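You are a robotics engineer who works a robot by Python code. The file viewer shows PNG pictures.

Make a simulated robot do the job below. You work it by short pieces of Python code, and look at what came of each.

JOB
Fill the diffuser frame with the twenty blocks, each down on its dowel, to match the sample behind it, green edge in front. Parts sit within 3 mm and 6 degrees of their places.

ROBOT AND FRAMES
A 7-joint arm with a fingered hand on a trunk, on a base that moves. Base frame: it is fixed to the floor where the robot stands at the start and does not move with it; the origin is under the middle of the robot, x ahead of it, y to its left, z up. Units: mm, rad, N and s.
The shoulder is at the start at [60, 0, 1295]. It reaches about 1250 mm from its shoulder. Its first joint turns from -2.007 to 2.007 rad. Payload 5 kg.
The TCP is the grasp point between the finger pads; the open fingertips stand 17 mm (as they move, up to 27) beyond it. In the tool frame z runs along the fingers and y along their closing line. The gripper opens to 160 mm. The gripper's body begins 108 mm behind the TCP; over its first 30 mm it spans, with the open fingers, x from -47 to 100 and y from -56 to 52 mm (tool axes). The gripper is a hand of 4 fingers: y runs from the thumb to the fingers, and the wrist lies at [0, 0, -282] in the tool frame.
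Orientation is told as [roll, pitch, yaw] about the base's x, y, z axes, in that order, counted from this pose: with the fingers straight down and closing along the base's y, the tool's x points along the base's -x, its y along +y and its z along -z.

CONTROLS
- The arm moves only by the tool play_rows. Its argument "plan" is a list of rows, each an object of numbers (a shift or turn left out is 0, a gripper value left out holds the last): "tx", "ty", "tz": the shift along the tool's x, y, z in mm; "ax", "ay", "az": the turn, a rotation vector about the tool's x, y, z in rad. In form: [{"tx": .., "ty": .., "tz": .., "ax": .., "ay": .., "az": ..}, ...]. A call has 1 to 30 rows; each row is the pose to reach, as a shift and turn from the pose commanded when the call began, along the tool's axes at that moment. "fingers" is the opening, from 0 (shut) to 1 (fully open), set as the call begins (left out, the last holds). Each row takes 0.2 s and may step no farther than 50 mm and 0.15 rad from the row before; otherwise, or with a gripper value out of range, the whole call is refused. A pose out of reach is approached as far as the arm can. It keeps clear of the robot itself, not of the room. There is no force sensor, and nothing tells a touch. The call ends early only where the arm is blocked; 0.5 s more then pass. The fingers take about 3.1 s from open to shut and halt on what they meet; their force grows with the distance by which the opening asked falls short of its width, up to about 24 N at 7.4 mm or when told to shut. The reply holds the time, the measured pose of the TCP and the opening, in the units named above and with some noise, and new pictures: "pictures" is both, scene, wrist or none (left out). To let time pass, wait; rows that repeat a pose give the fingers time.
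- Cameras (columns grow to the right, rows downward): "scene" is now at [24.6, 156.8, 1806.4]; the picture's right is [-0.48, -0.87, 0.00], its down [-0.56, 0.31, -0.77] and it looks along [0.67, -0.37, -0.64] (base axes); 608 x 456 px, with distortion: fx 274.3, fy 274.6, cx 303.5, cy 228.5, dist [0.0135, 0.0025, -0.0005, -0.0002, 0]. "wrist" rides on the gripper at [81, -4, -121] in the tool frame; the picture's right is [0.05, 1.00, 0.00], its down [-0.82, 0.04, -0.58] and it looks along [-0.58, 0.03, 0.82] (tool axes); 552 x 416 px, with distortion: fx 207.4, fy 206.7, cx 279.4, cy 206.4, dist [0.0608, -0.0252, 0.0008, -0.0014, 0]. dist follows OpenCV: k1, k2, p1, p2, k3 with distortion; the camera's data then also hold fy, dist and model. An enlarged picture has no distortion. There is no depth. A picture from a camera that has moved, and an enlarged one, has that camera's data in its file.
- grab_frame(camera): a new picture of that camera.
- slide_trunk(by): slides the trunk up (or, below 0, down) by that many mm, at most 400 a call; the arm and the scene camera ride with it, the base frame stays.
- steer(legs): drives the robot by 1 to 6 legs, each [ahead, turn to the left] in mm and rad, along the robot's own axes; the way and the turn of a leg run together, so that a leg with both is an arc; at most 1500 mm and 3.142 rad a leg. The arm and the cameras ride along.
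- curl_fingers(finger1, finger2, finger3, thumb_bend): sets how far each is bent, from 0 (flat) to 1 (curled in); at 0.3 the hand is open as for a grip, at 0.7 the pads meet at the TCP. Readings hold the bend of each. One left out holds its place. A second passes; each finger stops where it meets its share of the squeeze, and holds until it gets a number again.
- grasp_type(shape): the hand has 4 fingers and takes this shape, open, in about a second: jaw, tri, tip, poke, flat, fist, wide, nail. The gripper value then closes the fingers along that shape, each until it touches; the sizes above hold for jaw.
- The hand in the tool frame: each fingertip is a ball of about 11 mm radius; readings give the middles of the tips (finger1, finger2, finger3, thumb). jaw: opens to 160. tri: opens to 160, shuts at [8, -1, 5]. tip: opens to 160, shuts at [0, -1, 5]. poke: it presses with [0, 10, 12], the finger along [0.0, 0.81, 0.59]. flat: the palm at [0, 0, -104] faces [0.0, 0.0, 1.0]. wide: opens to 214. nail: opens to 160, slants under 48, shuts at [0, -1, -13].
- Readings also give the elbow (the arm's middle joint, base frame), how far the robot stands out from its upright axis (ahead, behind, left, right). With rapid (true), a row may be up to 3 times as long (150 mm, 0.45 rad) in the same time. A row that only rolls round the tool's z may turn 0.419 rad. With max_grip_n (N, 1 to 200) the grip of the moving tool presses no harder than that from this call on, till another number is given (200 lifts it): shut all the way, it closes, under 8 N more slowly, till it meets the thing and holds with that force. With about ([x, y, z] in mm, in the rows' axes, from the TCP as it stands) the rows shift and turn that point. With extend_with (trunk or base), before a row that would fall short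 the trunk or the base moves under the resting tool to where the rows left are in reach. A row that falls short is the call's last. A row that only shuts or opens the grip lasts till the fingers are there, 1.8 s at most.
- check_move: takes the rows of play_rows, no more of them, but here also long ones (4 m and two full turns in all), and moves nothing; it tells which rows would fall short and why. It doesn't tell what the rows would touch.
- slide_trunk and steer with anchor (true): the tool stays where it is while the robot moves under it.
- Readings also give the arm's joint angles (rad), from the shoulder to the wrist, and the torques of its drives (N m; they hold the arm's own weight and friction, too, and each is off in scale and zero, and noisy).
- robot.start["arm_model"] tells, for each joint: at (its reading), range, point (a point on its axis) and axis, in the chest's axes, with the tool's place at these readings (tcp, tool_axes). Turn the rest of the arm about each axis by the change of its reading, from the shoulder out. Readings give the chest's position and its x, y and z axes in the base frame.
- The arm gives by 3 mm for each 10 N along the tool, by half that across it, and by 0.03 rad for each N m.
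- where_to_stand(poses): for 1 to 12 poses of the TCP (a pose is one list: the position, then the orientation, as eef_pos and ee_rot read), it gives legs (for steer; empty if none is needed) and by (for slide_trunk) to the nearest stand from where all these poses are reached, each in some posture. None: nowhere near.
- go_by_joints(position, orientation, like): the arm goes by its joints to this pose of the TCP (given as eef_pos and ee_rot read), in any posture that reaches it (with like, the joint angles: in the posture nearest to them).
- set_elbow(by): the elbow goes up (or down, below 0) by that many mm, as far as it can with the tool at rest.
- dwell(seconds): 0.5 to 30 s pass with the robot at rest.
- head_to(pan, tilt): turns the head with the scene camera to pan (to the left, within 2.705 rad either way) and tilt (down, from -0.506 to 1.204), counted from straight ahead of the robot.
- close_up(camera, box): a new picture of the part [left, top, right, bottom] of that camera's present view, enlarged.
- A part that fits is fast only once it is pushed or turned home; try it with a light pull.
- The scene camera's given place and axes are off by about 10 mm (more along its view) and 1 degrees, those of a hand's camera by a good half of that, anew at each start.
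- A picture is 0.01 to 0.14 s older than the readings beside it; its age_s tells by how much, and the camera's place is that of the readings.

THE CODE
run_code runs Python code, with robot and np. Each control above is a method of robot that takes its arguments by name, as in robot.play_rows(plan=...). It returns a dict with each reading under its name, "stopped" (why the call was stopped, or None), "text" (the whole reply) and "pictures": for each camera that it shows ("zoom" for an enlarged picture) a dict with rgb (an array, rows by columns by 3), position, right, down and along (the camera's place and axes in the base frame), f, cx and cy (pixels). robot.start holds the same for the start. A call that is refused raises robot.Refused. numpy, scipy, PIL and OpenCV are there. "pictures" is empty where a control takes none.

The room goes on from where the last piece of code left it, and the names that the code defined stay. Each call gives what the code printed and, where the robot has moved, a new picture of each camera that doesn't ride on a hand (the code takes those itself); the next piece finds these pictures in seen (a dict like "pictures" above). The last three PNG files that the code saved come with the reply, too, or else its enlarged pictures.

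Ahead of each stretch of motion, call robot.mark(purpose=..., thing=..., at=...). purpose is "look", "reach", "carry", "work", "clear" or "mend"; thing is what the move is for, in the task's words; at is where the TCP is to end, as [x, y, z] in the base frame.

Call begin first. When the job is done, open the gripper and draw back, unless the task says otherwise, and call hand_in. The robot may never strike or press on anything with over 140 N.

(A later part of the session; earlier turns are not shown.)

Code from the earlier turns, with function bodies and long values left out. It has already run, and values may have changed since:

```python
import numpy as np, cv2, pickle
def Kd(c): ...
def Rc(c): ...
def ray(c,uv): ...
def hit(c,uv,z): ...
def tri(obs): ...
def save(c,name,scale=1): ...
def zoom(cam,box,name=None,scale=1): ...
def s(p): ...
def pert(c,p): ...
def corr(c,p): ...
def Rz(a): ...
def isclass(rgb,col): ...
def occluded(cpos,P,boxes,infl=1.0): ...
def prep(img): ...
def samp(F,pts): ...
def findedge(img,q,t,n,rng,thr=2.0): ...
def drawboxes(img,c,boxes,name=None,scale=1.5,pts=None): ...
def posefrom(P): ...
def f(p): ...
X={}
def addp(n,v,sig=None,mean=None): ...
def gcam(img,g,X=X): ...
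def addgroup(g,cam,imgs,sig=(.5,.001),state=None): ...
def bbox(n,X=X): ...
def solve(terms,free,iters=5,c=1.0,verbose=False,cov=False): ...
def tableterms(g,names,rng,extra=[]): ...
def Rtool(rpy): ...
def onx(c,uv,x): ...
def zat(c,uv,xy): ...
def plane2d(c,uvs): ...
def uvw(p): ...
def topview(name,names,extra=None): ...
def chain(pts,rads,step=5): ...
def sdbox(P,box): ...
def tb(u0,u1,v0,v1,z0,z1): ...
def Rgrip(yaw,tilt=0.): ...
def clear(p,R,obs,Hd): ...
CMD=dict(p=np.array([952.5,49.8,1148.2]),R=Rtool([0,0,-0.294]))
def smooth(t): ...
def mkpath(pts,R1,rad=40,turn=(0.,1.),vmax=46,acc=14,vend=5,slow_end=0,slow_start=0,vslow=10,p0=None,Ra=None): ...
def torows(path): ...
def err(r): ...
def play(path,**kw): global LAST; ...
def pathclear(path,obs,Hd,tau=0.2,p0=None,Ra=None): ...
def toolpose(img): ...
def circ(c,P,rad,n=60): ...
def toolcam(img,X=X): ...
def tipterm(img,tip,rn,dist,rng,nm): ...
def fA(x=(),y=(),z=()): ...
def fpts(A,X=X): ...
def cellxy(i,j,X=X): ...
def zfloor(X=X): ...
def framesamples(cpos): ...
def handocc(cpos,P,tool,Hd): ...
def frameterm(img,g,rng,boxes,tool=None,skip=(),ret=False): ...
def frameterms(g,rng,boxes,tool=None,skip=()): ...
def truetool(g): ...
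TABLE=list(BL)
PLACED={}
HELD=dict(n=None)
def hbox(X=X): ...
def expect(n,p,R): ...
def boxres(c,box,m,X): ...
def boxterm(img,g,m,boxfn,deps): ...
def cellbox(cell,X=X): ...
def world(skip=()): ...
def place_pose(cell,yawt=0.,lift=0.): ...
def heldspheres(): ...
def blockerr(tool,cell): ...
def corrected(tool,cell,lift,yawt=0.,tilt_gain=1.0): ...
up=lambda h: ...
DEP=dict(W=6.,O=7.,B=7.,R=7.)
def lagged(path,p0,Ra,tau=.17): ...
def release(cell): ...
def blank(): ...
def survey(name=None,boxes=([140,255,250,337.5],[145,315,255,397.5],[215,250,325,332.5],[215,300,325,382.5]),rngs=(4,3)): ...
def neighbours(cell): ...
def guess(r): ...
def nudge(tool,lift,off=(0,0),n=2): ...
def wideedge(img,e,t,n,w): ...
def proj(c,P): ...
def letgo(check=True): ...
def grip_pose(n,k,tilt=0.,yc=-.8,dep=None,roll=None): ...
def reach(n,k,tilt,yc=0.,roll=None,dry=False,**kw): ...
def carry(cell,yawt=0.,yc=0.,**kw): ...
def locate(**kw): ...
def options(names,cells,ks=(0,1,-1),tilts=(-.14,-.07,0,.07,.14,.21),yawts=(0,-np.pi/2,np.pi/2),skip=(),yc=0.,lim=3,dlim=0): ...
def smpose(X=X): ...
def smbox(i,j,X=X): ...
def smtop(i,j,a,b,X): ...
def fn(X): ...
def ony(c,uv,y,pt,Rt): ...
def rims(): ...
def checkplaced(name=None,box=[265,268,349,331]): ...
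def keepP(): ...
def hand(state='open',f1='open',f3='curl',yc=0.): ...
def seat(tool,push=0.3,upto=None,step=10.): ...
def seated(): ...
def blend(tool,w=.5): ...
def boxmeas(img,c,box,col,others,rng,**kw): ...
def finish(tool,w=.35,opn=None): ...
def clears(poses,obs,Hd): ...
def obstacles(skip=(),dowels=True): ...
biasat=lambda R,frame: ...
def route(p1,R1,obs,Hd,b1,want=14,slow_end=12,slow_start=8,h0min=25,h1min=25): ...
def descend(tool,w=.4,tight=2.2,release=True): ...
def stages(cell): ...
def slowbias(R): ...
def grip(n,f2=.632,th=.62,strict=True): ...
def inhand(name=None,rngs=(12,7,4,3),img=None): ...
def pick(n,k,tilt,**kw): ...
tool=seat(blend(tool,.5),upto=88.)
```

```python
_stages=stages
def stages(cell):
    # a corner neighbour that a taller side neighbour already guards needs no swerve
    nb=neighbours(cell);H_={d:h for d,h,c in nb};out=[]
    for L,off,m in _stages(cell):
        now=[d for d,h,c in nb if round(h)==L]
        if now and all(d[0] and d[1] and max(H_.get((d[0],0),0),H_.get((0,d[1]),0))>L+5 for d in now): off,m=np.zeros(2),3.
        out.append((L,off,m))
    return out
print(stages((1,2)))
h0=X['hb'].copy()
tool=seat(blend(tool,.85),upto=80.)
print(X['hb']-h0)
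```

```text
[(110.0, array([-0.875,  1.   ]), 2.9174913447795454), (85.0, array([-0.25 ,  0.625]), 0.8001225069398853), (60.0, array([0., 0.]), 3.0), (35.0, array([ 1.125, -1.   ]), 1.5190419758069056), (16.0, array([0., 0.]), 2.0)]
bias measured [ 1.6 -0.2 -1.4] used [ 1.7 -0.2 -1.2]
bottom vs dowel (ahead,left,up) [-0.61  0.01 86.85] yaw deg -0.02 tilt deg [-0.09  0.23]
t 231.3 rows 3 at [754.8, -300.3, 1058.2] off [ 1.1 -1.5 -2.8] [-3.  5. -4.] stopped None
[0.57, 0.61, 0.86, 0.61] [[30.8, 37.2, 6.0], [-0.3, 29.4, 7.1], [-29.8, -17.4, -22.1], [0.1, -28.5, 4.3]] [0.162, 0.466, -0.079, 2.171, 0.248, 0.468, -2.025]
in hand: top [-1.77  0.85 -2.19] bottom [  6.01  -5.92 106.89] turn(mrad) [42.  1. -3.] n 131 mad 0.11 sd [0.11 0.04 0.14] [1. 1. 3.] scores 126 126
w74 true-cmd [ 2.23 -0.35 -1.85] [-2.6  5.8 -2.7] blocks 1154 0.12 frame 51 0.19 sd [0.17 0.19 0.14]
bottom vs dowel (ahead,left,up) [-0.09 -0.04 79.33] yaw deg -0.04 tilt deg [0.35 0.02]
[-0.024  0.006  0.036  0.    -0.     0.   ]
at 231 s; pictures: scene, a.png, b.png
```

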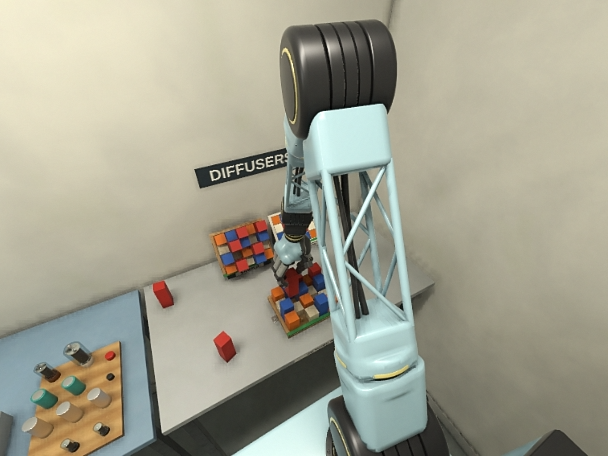

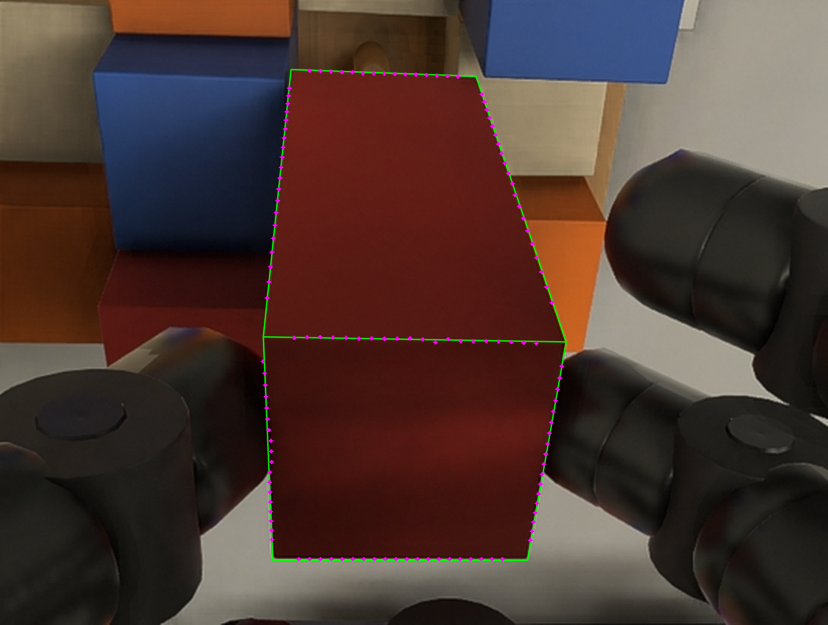

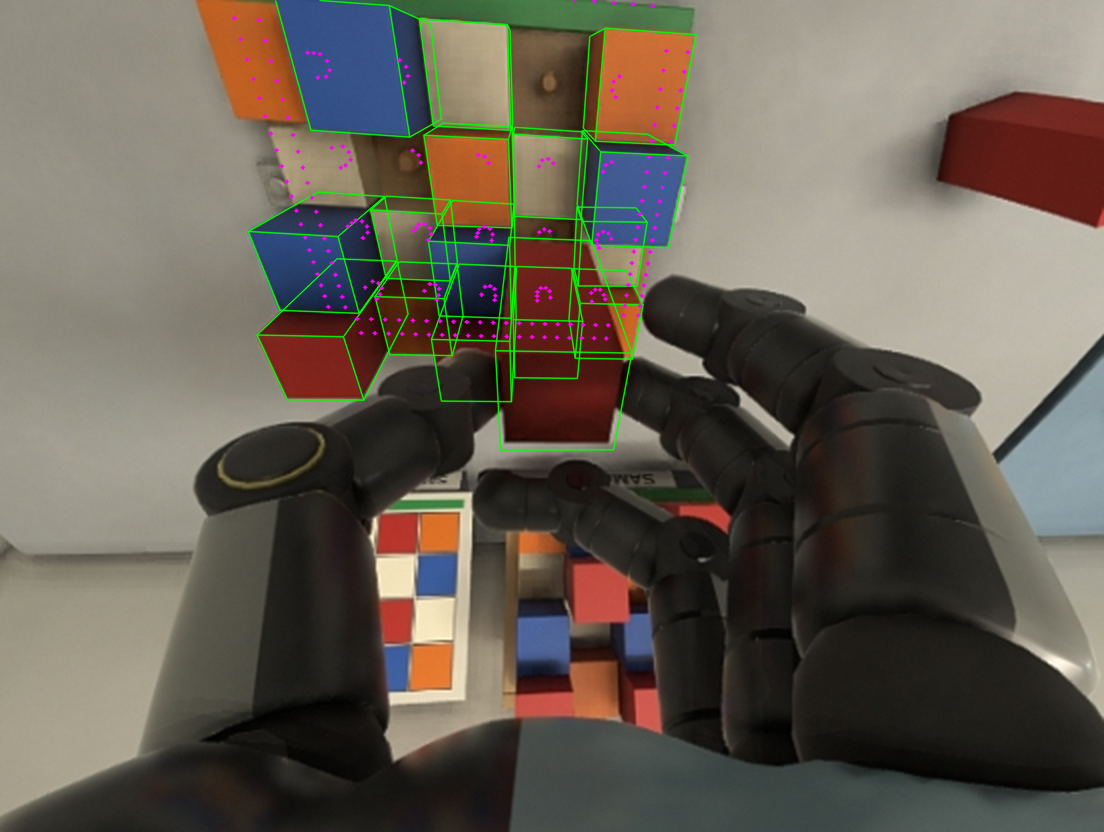

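```python
tool=descend(tool,.75)
```

```text
bottom vs dowel (ahead,left,up) [-0.09 -0.04 79.33] yaw deg -0.04 tilt deg [0.35 0.02]
bias measured [ 2.2 -0.3 -1.8] used [ 2.2 -0.3 -1.4]
bottom vs dowel (ahead,left,up) [ 0.04  0.14 79.77] yaw deg -0.0 tilt deg [ 0.28 -0.04]
t 232.7 rows 6 at [753.0, -300.5, 1018.7] off [-1.  -0.5 -1.1] [ 1. -5. -1.] stopped None
[0.57, 0.61, 0.86, 0.61] [[30.8, 37.2, 6.0], [-0.3, 29.4, 7.1], [-29.8, -17.4, -22.1], [0.1, -28.5, 4.3]] [0.19, 0.539, -0.052, 2.18, 0.3, 0.377, -2.086]
in hand: top [-1.38  0.82 -2.52] bottom [  6.66  -5.84 106.54] turn(mrad) [41.  3. -0.] n 120 mad 0.21 sd [0.13 0.04 0.15] [1. 1. 3.] scores 119 118
w75 true-cmd [ 2.22 -0.77 -1.26] [-0.2 -1.4 -3.1] blocks 1094 0.1 frame 13 0.19 sd [0.15 0.18 0.12]
bottom vs dowel (ahead,left,up) [ 1.1  -1.06 38.96] yaw deg -0.21 tilt deg [-0.15 -0.24]
bottom vs dowel (ahead,left,up) [ 1.1  -1.06 38.96] yaw deg -0.21 tilt deg [-0.15 -0.24]
bias measured [ 2.2 -0.8 -1.3] used [ 2.2 -0.6 -1. ]
bottom vs dowel (ahead,left,up) [ 1.05 -0.93 39.2 ] yaw deg -0.17 tilt deg [-0.14 -0.24]
t 234.3 rows 6 at [754.5, -299.3, 980.0] off [ 0.9 -0.8 -0.3] [-5.  1.  3.] stopped None
[0.57, 0.61, 0.86, 0.61] [[30.8, 37.2, 6.0], [-0.3, 29.4, 7.1], [-29.8, -17.4, -22.1], [0.1, -28.5, 4.3]] [0.204, 0.614, -0.026, 2.176, 0.298, 0.304, -2.091]
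in hand: top [-1.8   0.93 -2.29] bottom [  6.23  -5.84 106.77] turn(mrad) [42.  3. -3.] n 96 mad 0.13 sd [0.14 0.04 0.17] [2. 1. 3.] scores 94 94
w76 true-cmd [ 2.69 -0.18 -0.46] [-3.6  0.6  2.7] blocks 1119 0.11 frame 10 0.19 sd [0.13 0.15 0.1 ]
bottom vs dowel (ahead,left,up) [0.68 0.18 0.07] yaw deg 0.45 tilt deg [0.03 0.27]
released 235.2 [0.57, 0.56, 0.86, 0.55] [[30.8, 37.2, 6.0], [-0.3, 38.5, 6.4], [-29.8, -17.4, -22.1], [-0.2, -42.7, 3.6]]
in hand: top [-1.19  0.27 -2.76] bottom [  6.84  -6.28 106.31] turn(mrad) [40.  3.  2.] n 103 mad 0.21 sd [0.13 0.04 0.16] [1. 1. 3.] scores 92 93
w77 true-cmd [ 2.77 -0.16 -0.74] [-3.3  0.5  2.8] blocks 1221 0.12 frame 10 0.19 sd [0.12 0.15 0.1 ]
bottom vs dowel (ahead,left,up) [ 0.12 -0.21  0.17] yaw deg 0.17 tilt deg [0.04 0.14]
{'P11': [0.34, 0.24, -0.0, 0.11], 'P41': [0.01, 0.16, 0.0, -0.06], 'P32': [-0.19, 0.2, -0.0, -0.06], 'P02': [-0.15, 0.21, 0.02, -0.04], 'P20': [-0.1, 0.15, 0.01, -0.06], 'P00': [-0.21, 0.28, 0.0, -0.09], 'P21': [0.26, 0.11, 0.01, -0.04], 'P40': [0.15, -0.31, 0.0, 0.27], 'P33': [-0.15, -0.01, 0.01, 0.01], 'P03': [0.19, -0.27, -0.0, 0.02], 'P22': [0.21, -0.08, 0.0, 0.2], 'P13': [-0.13, -0.14, -0.0, -0.04], 'P30': [-0.06, 0.1, 0.0, -0.12], 'P01': [-0.21, -0.19, -0.0, -0.18], 'P42': [-0.19, -0.03, -0.01, -0.05], 'P23': [-0.07, 0.11, -0.0, 0.01], 'P43': [-0.23, -0.18, 0.01, -0.08], 'P12': [0.27, -0.03, 0.0, 0.1]}
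at 235 s; pictures: scene, b.png, a.png
```

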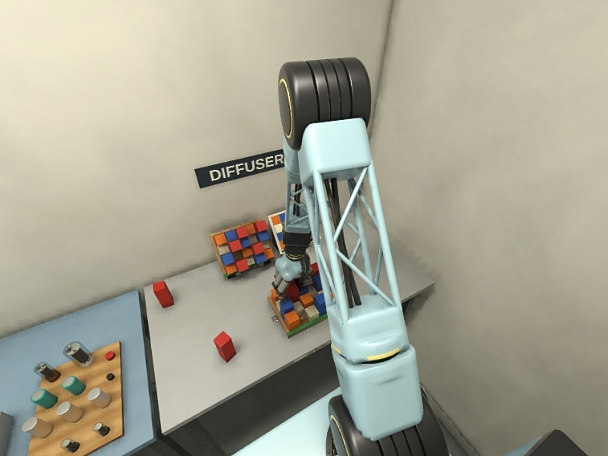

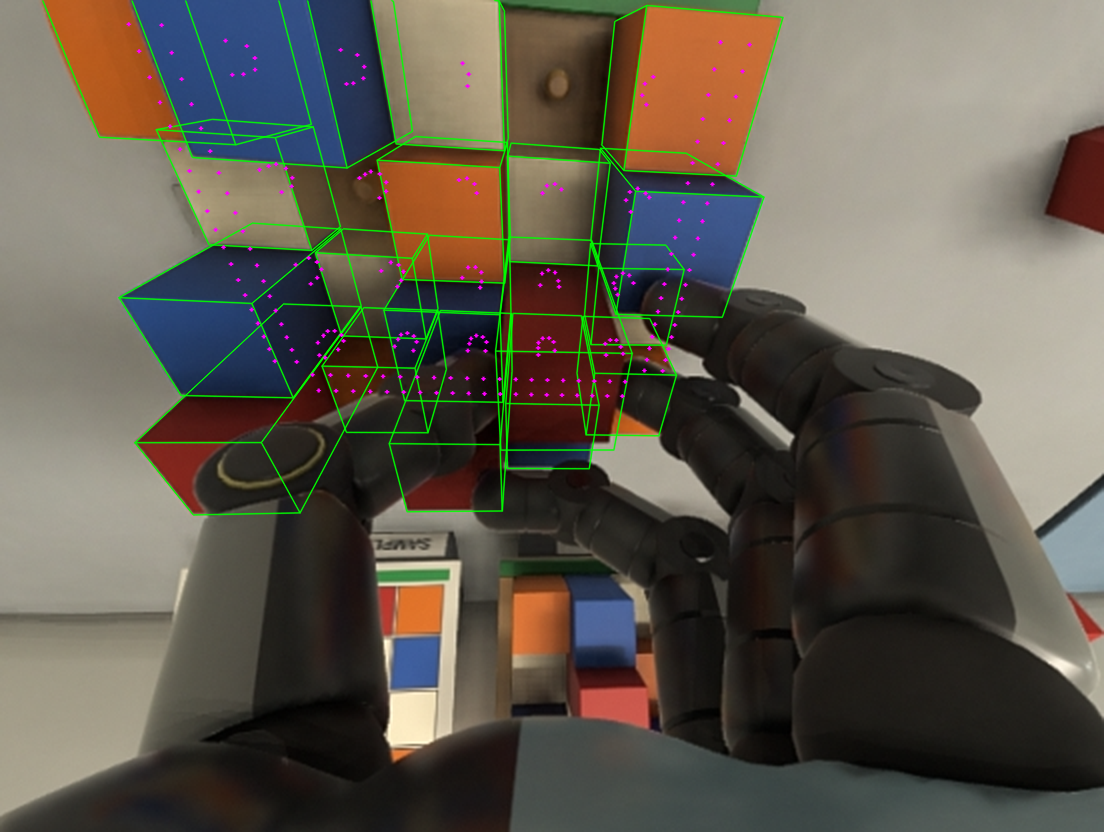

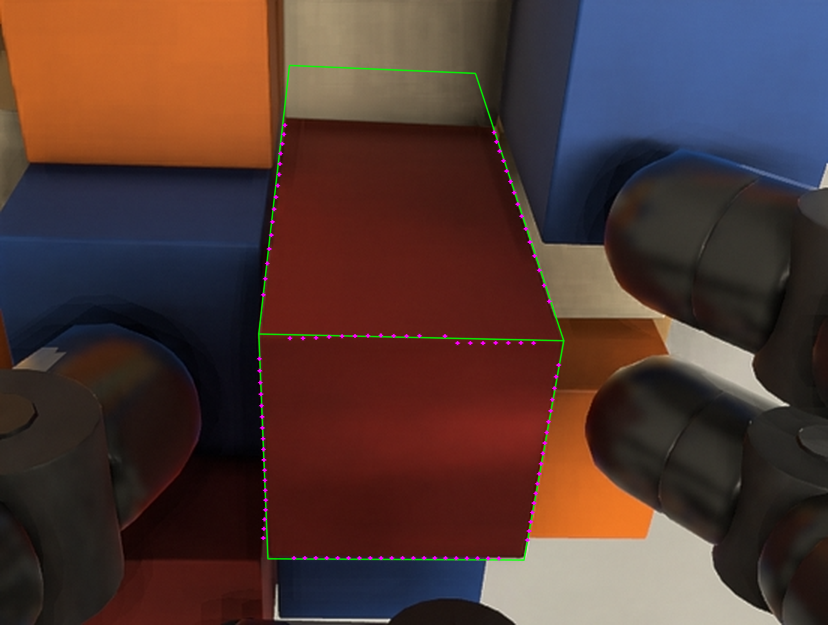

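```python
survey()
pick('R1',0,.07)
tool=carry((3,1),0.)
assert HELD['ok'] and HELD['loc']
tool=seat(blend(tool,.5),upto=88.)
```

```text
s28 [-0.1 -0.  -0.3] {'R1': '86/0.1', 'R3': '184/0.1'}
route 35 45 0 0.55 rows 17 {'P22': 4.5, 'P01': 6.6, 'self': 7.2, 'P12': 7.9, 'P23': 8.6}
t 239.0 rows 17 at [1117.5, 40.5, 968.3] off [-0.5  0.  -1.1] [-1.  3. -1.] stopped None
[0.57, 0.56, 0.86, 0.55] [[30.8, 37.2, 6.0], [-0.3, 38.5, 6.4], [-29.8, -17.4, -22.1], [-0.2, -42.7, 3.6]] [-0.539, 1.037, -0.241, 1.26, 0.269, 0.808, -1.278]
want top [-0.5 -0.5 -1.8]
in hand: top [-3.14 -0.66 -1.74] bottom [  3.94  -2.57 107.58] turn(mrad) [-3. -5. -1.] n 131 mad 0.11 sd [0.14 0.04 0.15] [1. 1. 3.] scores 131 131
bias [-1.   1.5 -1. ]
gripped 240.3 [0.57, 0.6, 0.86, 0.63] [[30.8, 37.2, 6.0], [0.5, 28.9, 7.9], [-29.8, -17.4, -22.1], [0.0, -27.6, 5.3]]
in hand: top [-3.07  0.98 -1.2 ] bottom [  4.19  -2.45 108.07] turn(mrad) [11. -4. -0.] n 131 mad 0.09 sd [0.14 0.04 0.16] [1. 1. 3.] scores 128 128
stages [(85.0, [0.4, 0.2], 1.1), (60.0, [2.0, -1.2], 2.2), (35.0, [-0.5, 0.4], 0.7), (16.0, [0.0, 0.0], 2.0)]
clear at seat {'open': (11.8, 'P30'), 'shut': (11.8, 'P30')}
route 95 45 0 0.55 rows 20 {'table': -0.4, 'P30': 7.9, 'P22': 8.0, 'P42': 8.3, 'P12': 14.5}
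t 244.8 rows 21 at [689.6, -366.9, 1070.4] off [ 0.3 -0.2 -2.4] [-3.  2.  3.] stopped None
[0.57, 0.6, 0.86, 0.62] [[30.8, 37.2, 6.0], [-0.6, 30.6, 8.2], [-29.8, -17.4, -22.1], [0.2, -27.7, 4.0]] [0.218, 0.431, -0.208, 2.206, 0.328, 0.492, -2.274]
in hand: top [-3.16  2.64 -1.62] bottom [  4.64  -5.   107.4 ] turn(mrad) [50.  1. -2.] n 131 mad 0.18 sd [0.16 0.04 0.17] [1. 2. 3.] scores 124 125
w78 true-cmd [ 2.86 -0.16 -1.73] [-4.5  3.4  1.2] blocks 673 0.12 frame 35 0.4 sd [0.2  0.28 0.2 ]
bottom vs dowel (ahead,left,up) [ 0.23 -2.13 90.83] yaw deg 0.1 tilt deg [0.4  1.49]
bias measured [ 2.9 -0.2 -1.7] used [ 2.6 -0.1 -0.9]
bottom vs dowel (ahead,left,up) [ 0.06 -1.9  91.65] yaw deg 0.07 tilt deg [0.34 1.33]
t 245.6 rows 2 at [688.8, -366.8, 1067.4] off [ 0.   0.1 -1.7] [-1.  3.  3.] stopped None
[0.57, 0.6, 0.86, 0.62] [[30.8, 37.2, 6.0], [-0.6, 30.6, 8.2], [-29.8, -17.4, -22.1], [0.2, -27.7, 4.0]] [0.26, 0.438, -0.18, 2.206, 0.361, 0.497, -2.316]
in hand: top [-3.15  2.65 -1.62] bottom [  4.67  -5.01 107.4 ] turn(mrad) [50.  2. -2.] n 131 mad 0.18 sd [0.16 0.04 0.17] [1. 2. 3.] scores 124 124
w79 true-cmd [ 2.42  0.45 -1.54] [-0.6  3.   2.3] blocks 680 0.11 frame 57 0.22 sd [0.19 0.28 0.18]
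bottom vs dowel (ahead,left,up) [-0.29  0.9  87.38] yaw deg 0.09 tilt deg [ 0.11 -0.06]
at 246 s; pictures: scene, a.png, b.png
```

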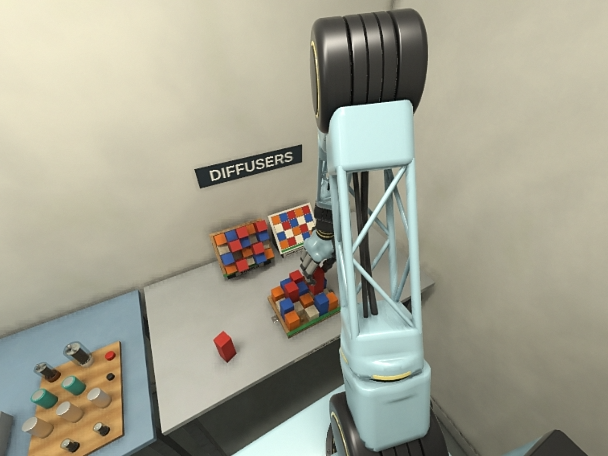

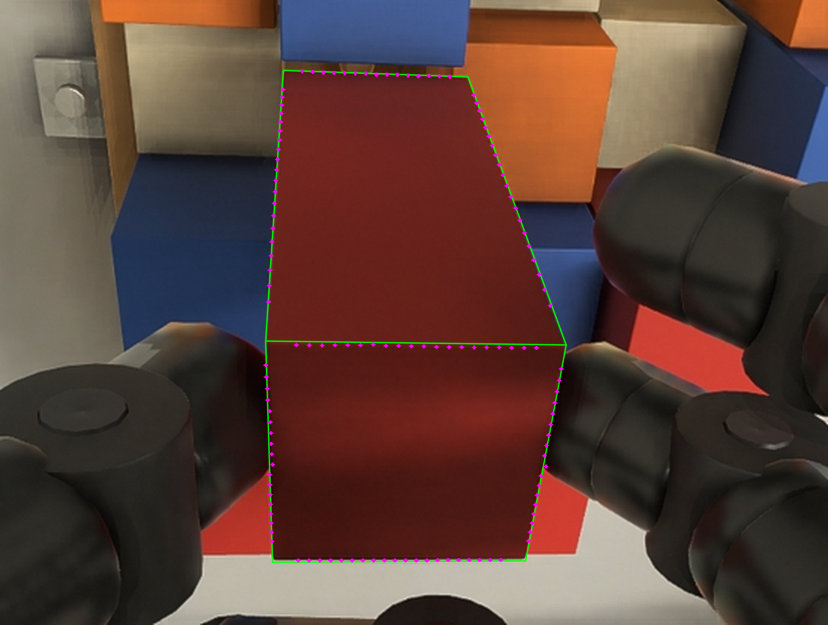

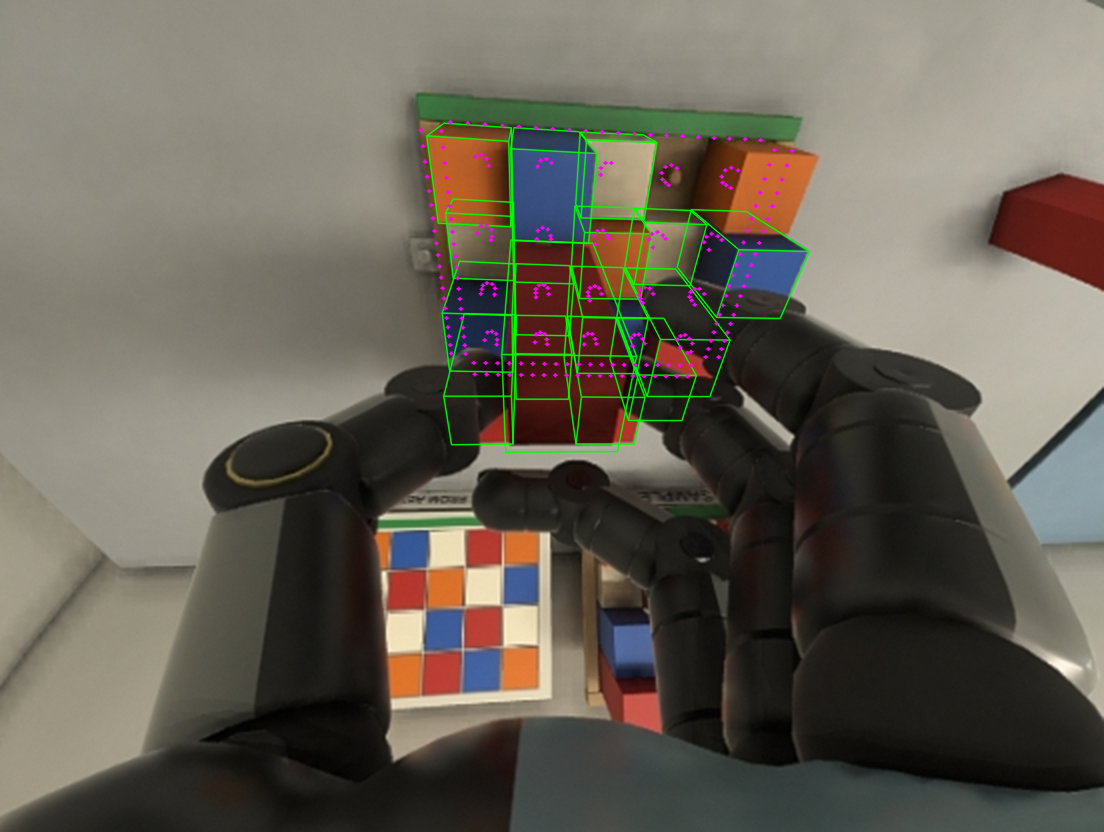

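```python
h0=X['hb'].copy()
tool=seat(blend(tool,.85),upto=80.)
print(HELD['e'],X['hb'].round(2),h0.round(2))
```

```text
bias measured [ 2.4  0.5 -1.5] used [ 2.4  0.4 -1.3]
bottom vs dowel (ahead,left,up) [-0.23  0.84 87.59] yaw deg 0.07 tilt deg [ 0.09 -0.07]
t 246.4 rows 3 at [689.0, -368.9, 1060.2] off [-0.9  0.1 -1.3] [1. 4. 4.] stopped None
[0.57, 0.6, 0.86, 0.62] [[30.8, 37.2, 6.0], [-0.6, 30.6, 8.2], [-29.8, -17.4, -22.1], [0.2, -27.7, 4.0]] [0.269, 0.454, -0.171, 2.201, 0.367, 0.487, -2.325]
in hand: top [-3.18  2.65 -1.6 ] bottom [  4.64  -5.02 107.41] turn(mrad) [50.  2. -2.] n 114 mad 0.2 sd [0.13 0.04 0.16] [1. 1. 3.] scores 107 107
w80 true-cmd [ 2.28  0.45 -0.72] [1.5 4.  4.6] blocks 658 0.12 frame 55 0.26 sd [0.19 0.27 0.18]
bottom vs dowel (ahead,left,up) [ 1.3  -0.8  80.59] yaw deg 0.14 tilt deg [ 0.11 -0.08]
(array([ 1.303, -0.797, 80.592]), np.float64(0.0024400436970413164)) [-2.69  3.11  0.18  0.05  0.   -0.  ] [-2.66  3.11  0.17  0.05  0.   -0.  ]
at 246 s; pictures: scene, a.png, b.png
```

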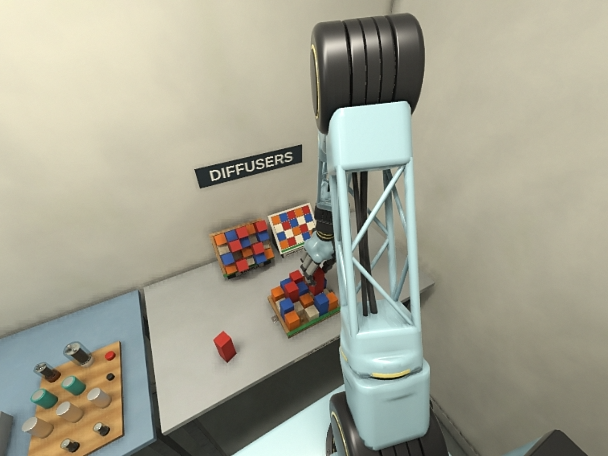

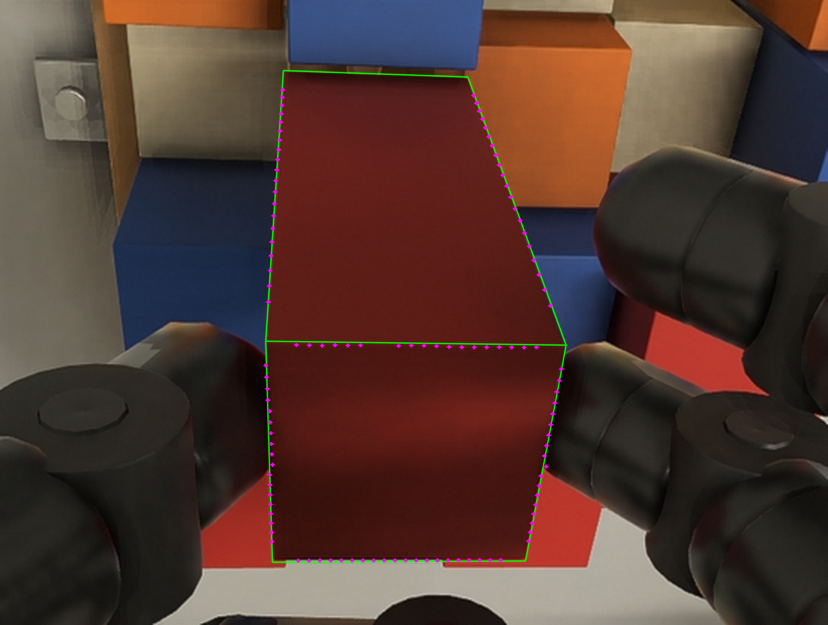

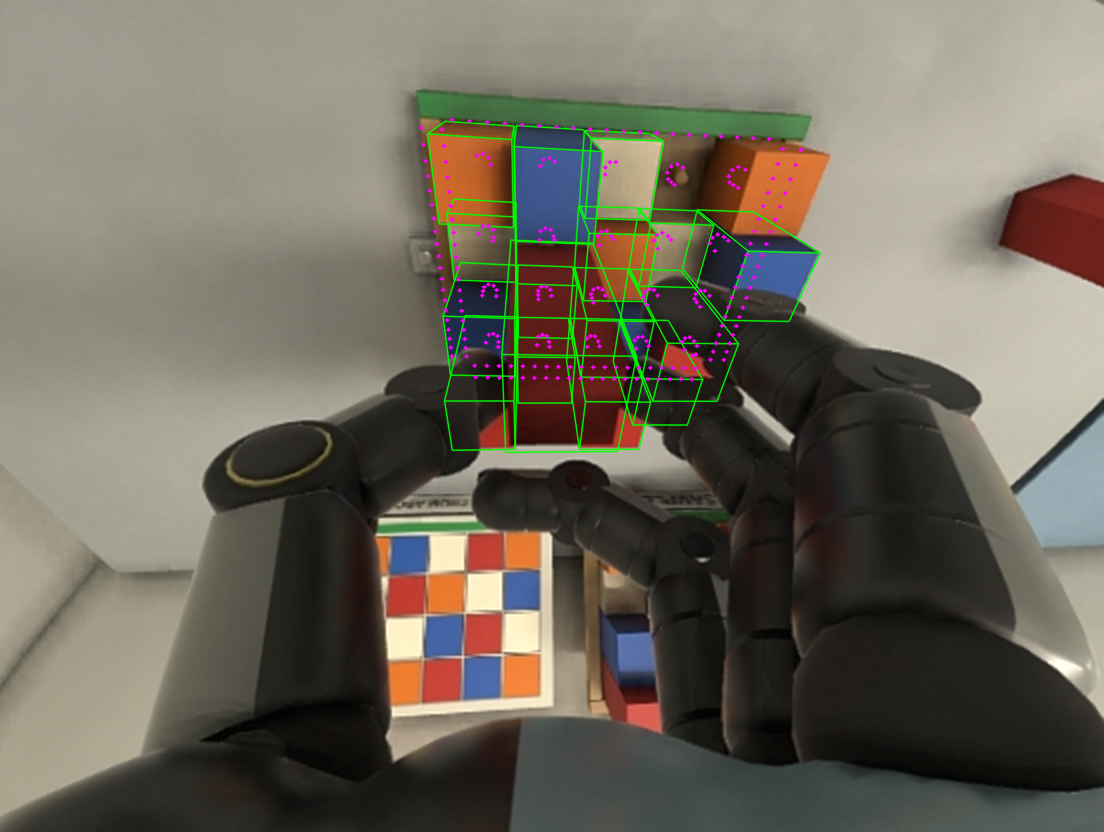

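```python
h0=X['hb'].copy()
tool=seat(blend(tool,.8),upto=38.5)
print(HELD['e'],X['hb'].round(2),h0.round(2),stages((3,1)))
```

```text
bias measured [ 2.3  0.5 -0.7] used [ 2.3  0.3 -0.6]
bottom vs dowel (ahead,left,up) [ 1.43 -0.91 80.72] yaw deg 0.09 tilt deg [ 0.06 -0.08]
t 248.2 rows 6 at [687.2, -367.6, 1017.8] off [-1.3 -0.7 -1.5] [-3. -0. -1.] stopped None
[0.57, 0.6, 0.86, 0.62] [[30.8, 37.2, 6.0], [-0.6, 30.6, 8.2], [-29.8, -17.4, -22.1], [0.2, -27.7, 4.0]] [0.3, 0.527, -0.134, 2.218, 0.433, 0.389, -2.388]
in hand: top [-3.06  2.65 -1.75] bottom [  4.77  -5.05 107.26] turn(mrad) [50.  2. -2.] n 93 mad 0.29 sd [0.14 0.05 0.18] [2. 1. 3.] scores 84 84
w81 true-cmd [ 1.53 -0.57 -1.05] [-2.9  0.3 -2.2] blocks 687 0.11 frame 37 0.47 sd [0.15 0.24 0.15]
bottom vs dowel (ahead,left,up) [-0.54 -0.98 38.18] yaw deg -0.3 tilt deg [-0.23  0.19]
(array([-0.538, -0.98 , 38.182]), np.float64(-0.00528480455896474)) [-2.57  3.11  0.03  0.05  0.   -0.  ] [-2.69  3.11  0.18  0.05  0.   -0.  ] [(85.0, array([0.25 , 0.125]), 1.0110686574428127), (60.0, array([ 1.625, -1.125]), 1.9206310618556075), (35.0, array([-0.5  ,  0.375]), 0.7149373149923658), (16.0, array([0., 0.]), 2.0)]
at 248 s; pictures: scene, a.png, b.png
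```

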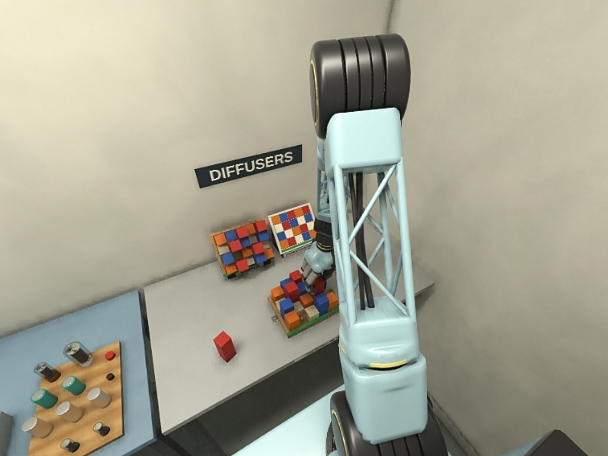

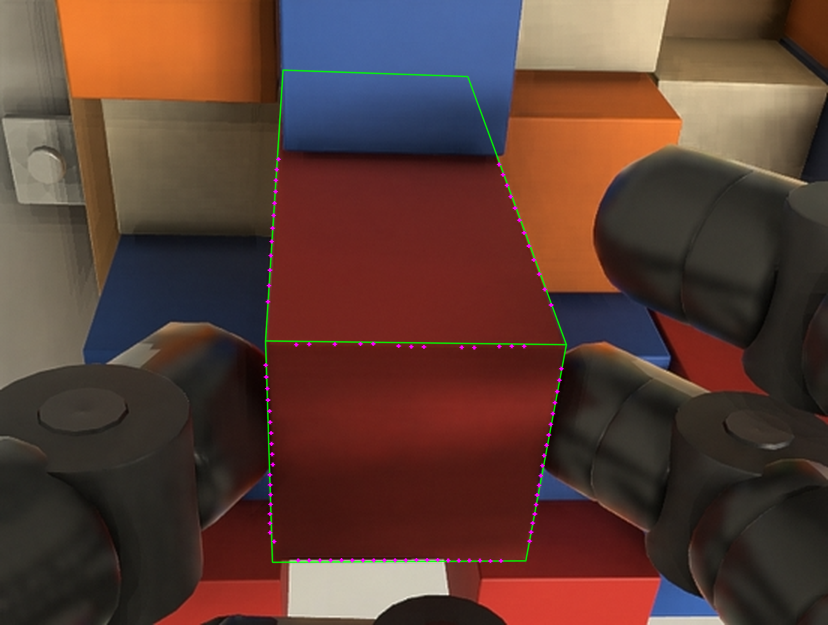

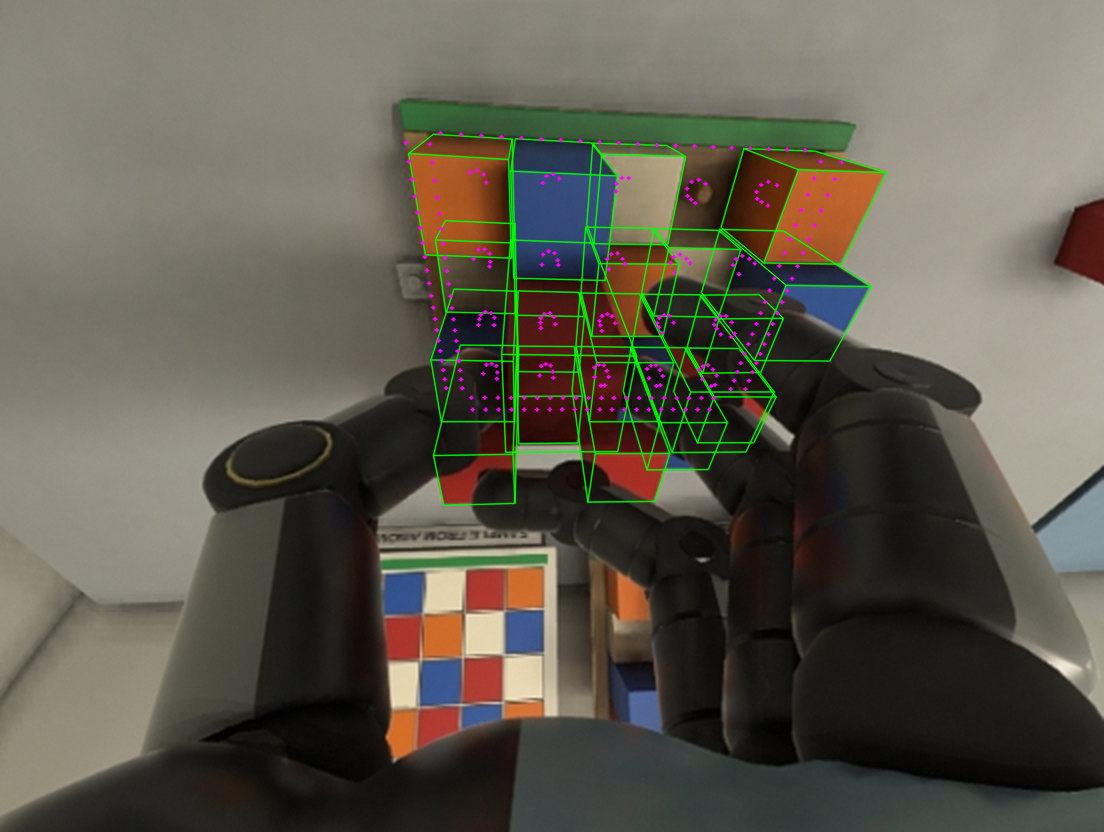

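```python
h0=X['hb'].copy()
tool=seat(blend(tool,.85),upto=30.)
print(HELD['e'],X['hb'].round(2),h0.round(2))
```

```text
bias measured [ 1.5 -0.6 -1.1] used [ 1.6 -0.5 -0.9]
bottom vs dowel (ahead,left,up) [-0.46 -0.83 38.33] yaw deg -0.28 tilt deg [-0.22  0.17]
t 249.2 rows 3 at [688.6, -366.9, 1008.9] off [-0.9 -0.2 -2.1] [-1.  1.  3.] stopped None
[0.57, 0.6, 0.86, 0.62] [[30.8, 37.2, 6.0], [-0.6, 30.6, 8.2], [-29.8, -17.4, -22.1], [0.2, -27.7, 4.0]] [0.305, 0.546, -0.126, 2.21, 0.431, 0.387, -2.393]
in hand: top [-3.2   2.65 -1.62] bottom [  4.65  -5.07 107.39] turn(mrad) [51.  2. -1.] n 95 mad 0.21 sd [0.15 0.04 0.18] [2. 1. 3.] scores 90 90
w82 true-cmd [ 2.08 -0.12 -0.82] [-0.5  4.3  1.7] blocks 720 0.1 frame 48 0.5 sd [0.14 0.23 0.14]
bottom vs dowel (ahead,left,up) [-0.06  0.57 29.96] yaw deg 0.11 tilt deg [ 0.27 -0.03]
(array([-0.057,  0.57 , 29.96 ]), np.float64(0.001973392075167335)) [-2.71  3.11  0.16  0.05  0.   -0.  ] [-2.57  3.11  0.03  0.05  0.   -0.  ]
at 249 s; pictures: scene, a.png, b.png
```

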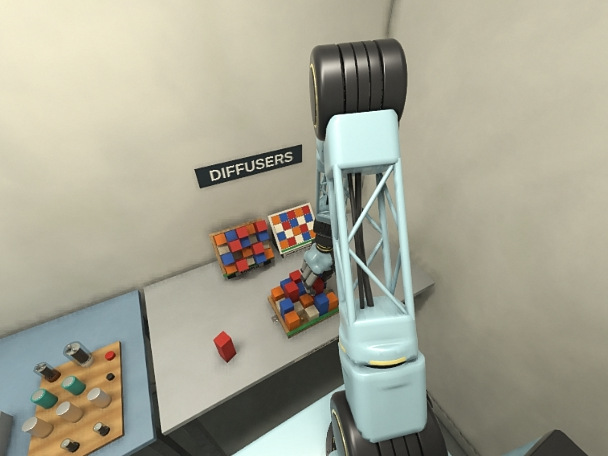

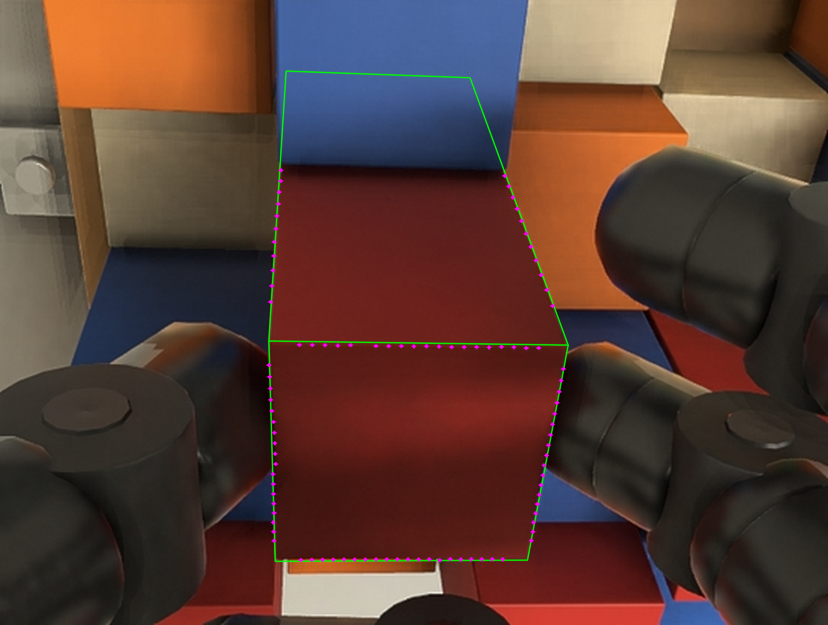

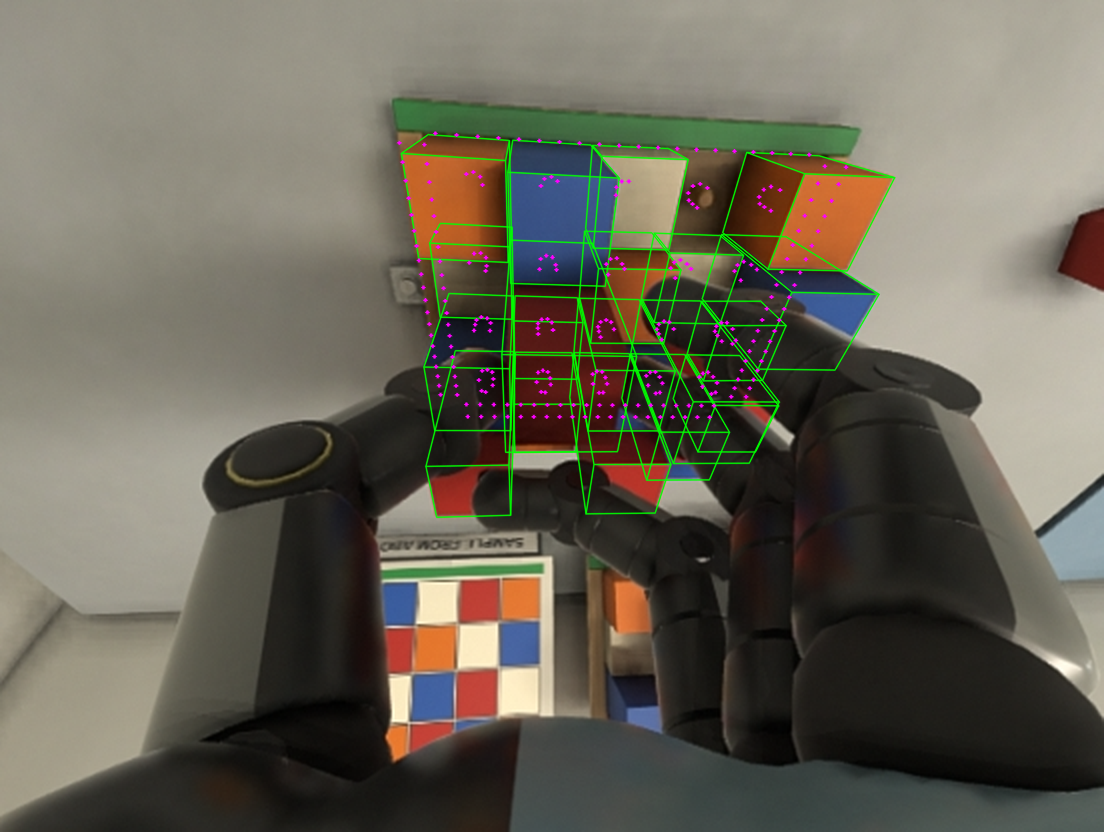

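```python
tool=descend(tool,.8)
print(HELD['e'],len(PLACED),TABLE)
```

```text
bottom vs dowel (ahead,left,up) [-0.06  0.57 29.96] yaw deg 0.11 tilt deg [ 0.27 -0.03]
bias measured [ 2.1 -0.1 -0.8] used [ 2.1 -0.1 -0.7]
bottom vs dowel (ahead,left,up) [ 0.07  0.62 30.11] yaw deg 0.09 tilt deg [ 0.22 -0.05]
t 250.6 rows 5 at [689.9, -368.5, 979.7] off [ 1.  -1.4 -0.9] [ 2. -4.  3.] stopped None
[0.57, 0.6, 0.86, 0.62] [[30.8, 37.2, 6.0], [-0.6, 30.6, 8.2], [-29.8, -17.4, -22.1], [0.2, -27.7, 4.0]] [0.36, 0.604, -0.068, 2.208, 0.456, 0.319, -2.426]
in hand: top [-3.22  2.82 -1.52] bottom [  4.67  -4.91 107.49] turn(mrad) [51.  2.  1.] n 79 mad 0.22 sd [0.18 0.04 0.21] [2. 1. 3.] scores 74 74
w83 true-cmd [ 3.1  -0.87 -0.61] [ 1.8 -3.   3.3] blocks 738 0.11 frame 48 0.48 sd [0.14 0.2  0.13]
bottom vs dowel (ahead,left,up) [ 1.73  0.15 -0.3 ] yaw deg -0.01 tilt deg [-0.3  -0.22]
NOT SEATED
(array([ 1.728,  0.151, -0.295]), np.float64(-0.00013144503650797112)) 18 ['R3']
at 251 s; pictures: scene, a.png, b.png
```

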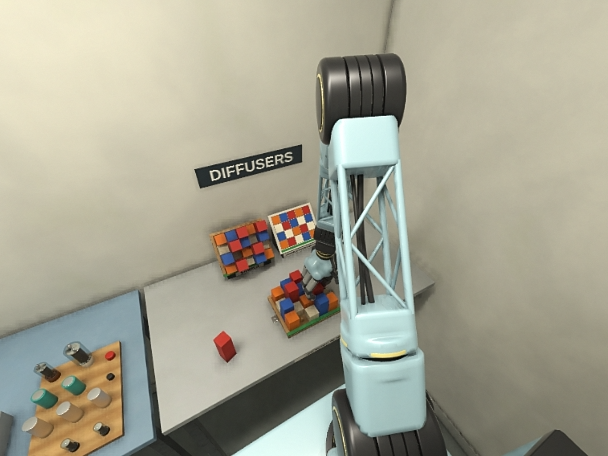

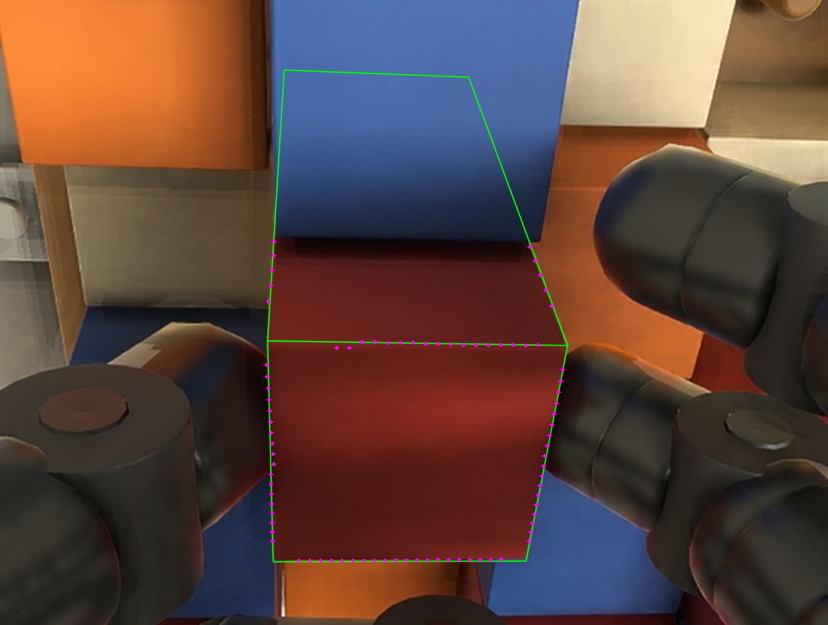

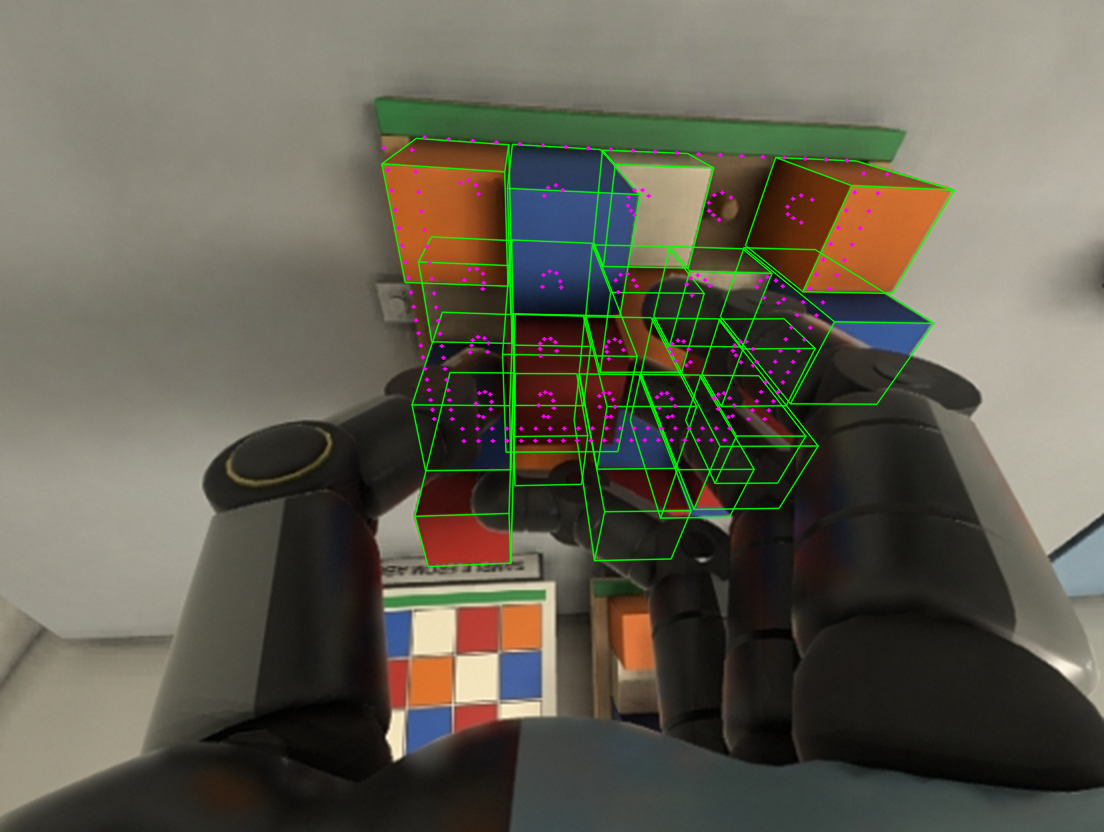

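```python
letgo();keepP()
print(HELD['e'],len(PLACED),TABLE)
```

```text
released 251.6 [0.57, 0.56, 0.86, 0.55] [[30.8, 37.2, 6.0], [0.2, 39.4, 6.6], [-29.8, -17.4, -22.1], [0.4, -41.5, 4.2]]
in hand: top [-2.24  3.29 -1.91] bottom [  5.67  -4.43 107.09] turn(mrad) [51.  2.  0.] n 80 mad 0.2 sd [0.16 0.04 0.2 ] [2. 1. 3.] scores 79 79
w84 true-cmd [ 2.84 -1.33 -0.75] [ 1.8 -3.6  3.4] blocks 789 0.1 frame 47 0.39 sd [0.13 0.19 0.12]
bottom vs dowel (ahead,left,up) [ 0.64  0.1  -0.08] yaw deg 0.06 tilt deg [-0.32 -0.23]
{'P11': [0.17, 0.2, -0.0, -0.04], 'P41': [-0.01, 0.09, 0.0, 0.0], 'P32': [-0.13, 0.14, -0.0, 0.0], 'P02': [-0.1, 0.14, 0.02, 0.0], 'P20': [-0.1, 0.21, 0.01, 0.04], 'P00': [-0.27, 0.26, -0.0, 0.04], 'P21': [0.21, 0.07, 0.01, 0.03], 'P40': [0.1, -0.3, 0.0, 0.01], 'P33': [-0.11, -0.0, 0.01, 0.01], 'P03': [0.13, -0.19, -0.0, 0.0], 'P22': [0.14, -0.05, 0.0, -0.01], 'P13': [-0.09, -0.1, -0.0, 0.0], 'P30': [0.03, 0.22, -0.0, -0.1], 'P01': [-0.26, -0.11, -0.0, -0.16], 'P42': [-0.17, -0.01, -0.0, -0.1], 'P23': [-0.05, 0.08, -0.0, 0.0], 'P43': [-0.18, -0.07, 0.01, -0.11], 'P12': [0.19, -0.02, 0.0, 0.0], 'P31': [-0.07, -0.34, 0.0, -0.03]}
(array([ 0.638,  0.099, -0.082]), np.float64(0.0011063702693878685)) 19 ['R3']
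at 252 s; pictures: scene, a.png
```

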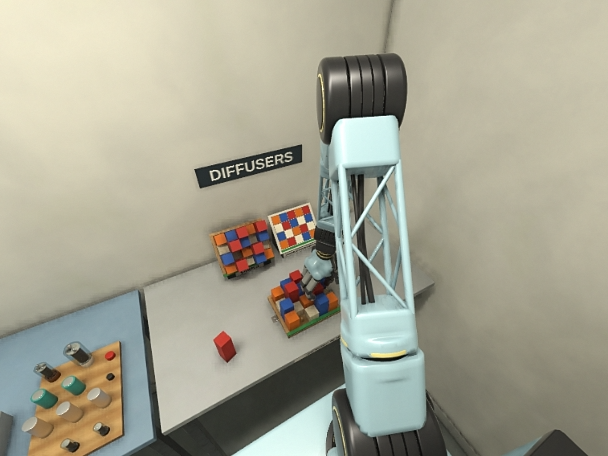

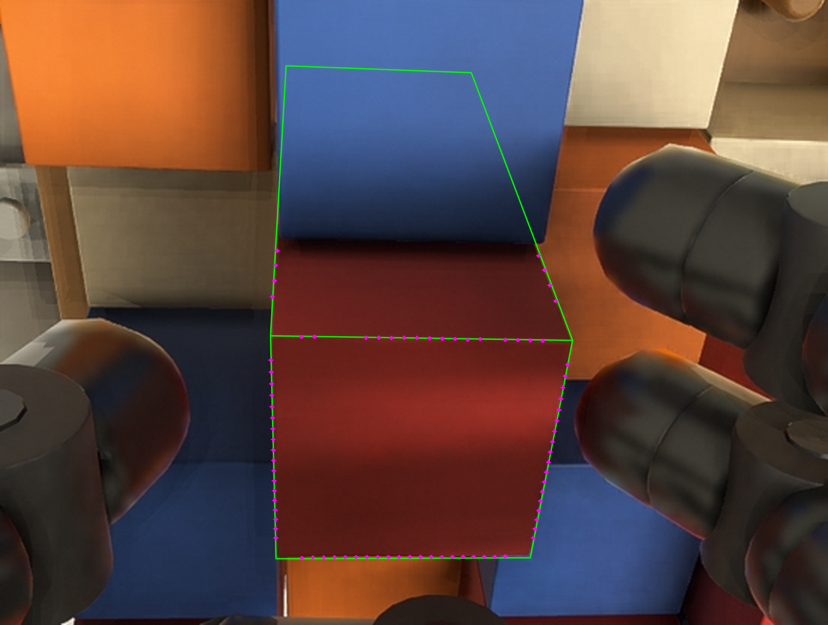

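```python
survey()
print(X['R3'],stages((1,0)))
```

```text
s29 [-0.1 -0.  -0. ] {'R3': '184/0.1'}
[772.922 -11.665   0.097] [(85.0, array([-1.   , -1.125]), 2.9174913447795454), (60.0, array([-2.   , -1.875]), 2.9047269019224062), (35.0, array([-1.625,  1.375]), 2.045573872939095), (16.0, array([0., 0.]), 2.0)]
at 252 s; pictures: 1074_zoom.png, 1075_zoom.png, 1076_zoom.png
```

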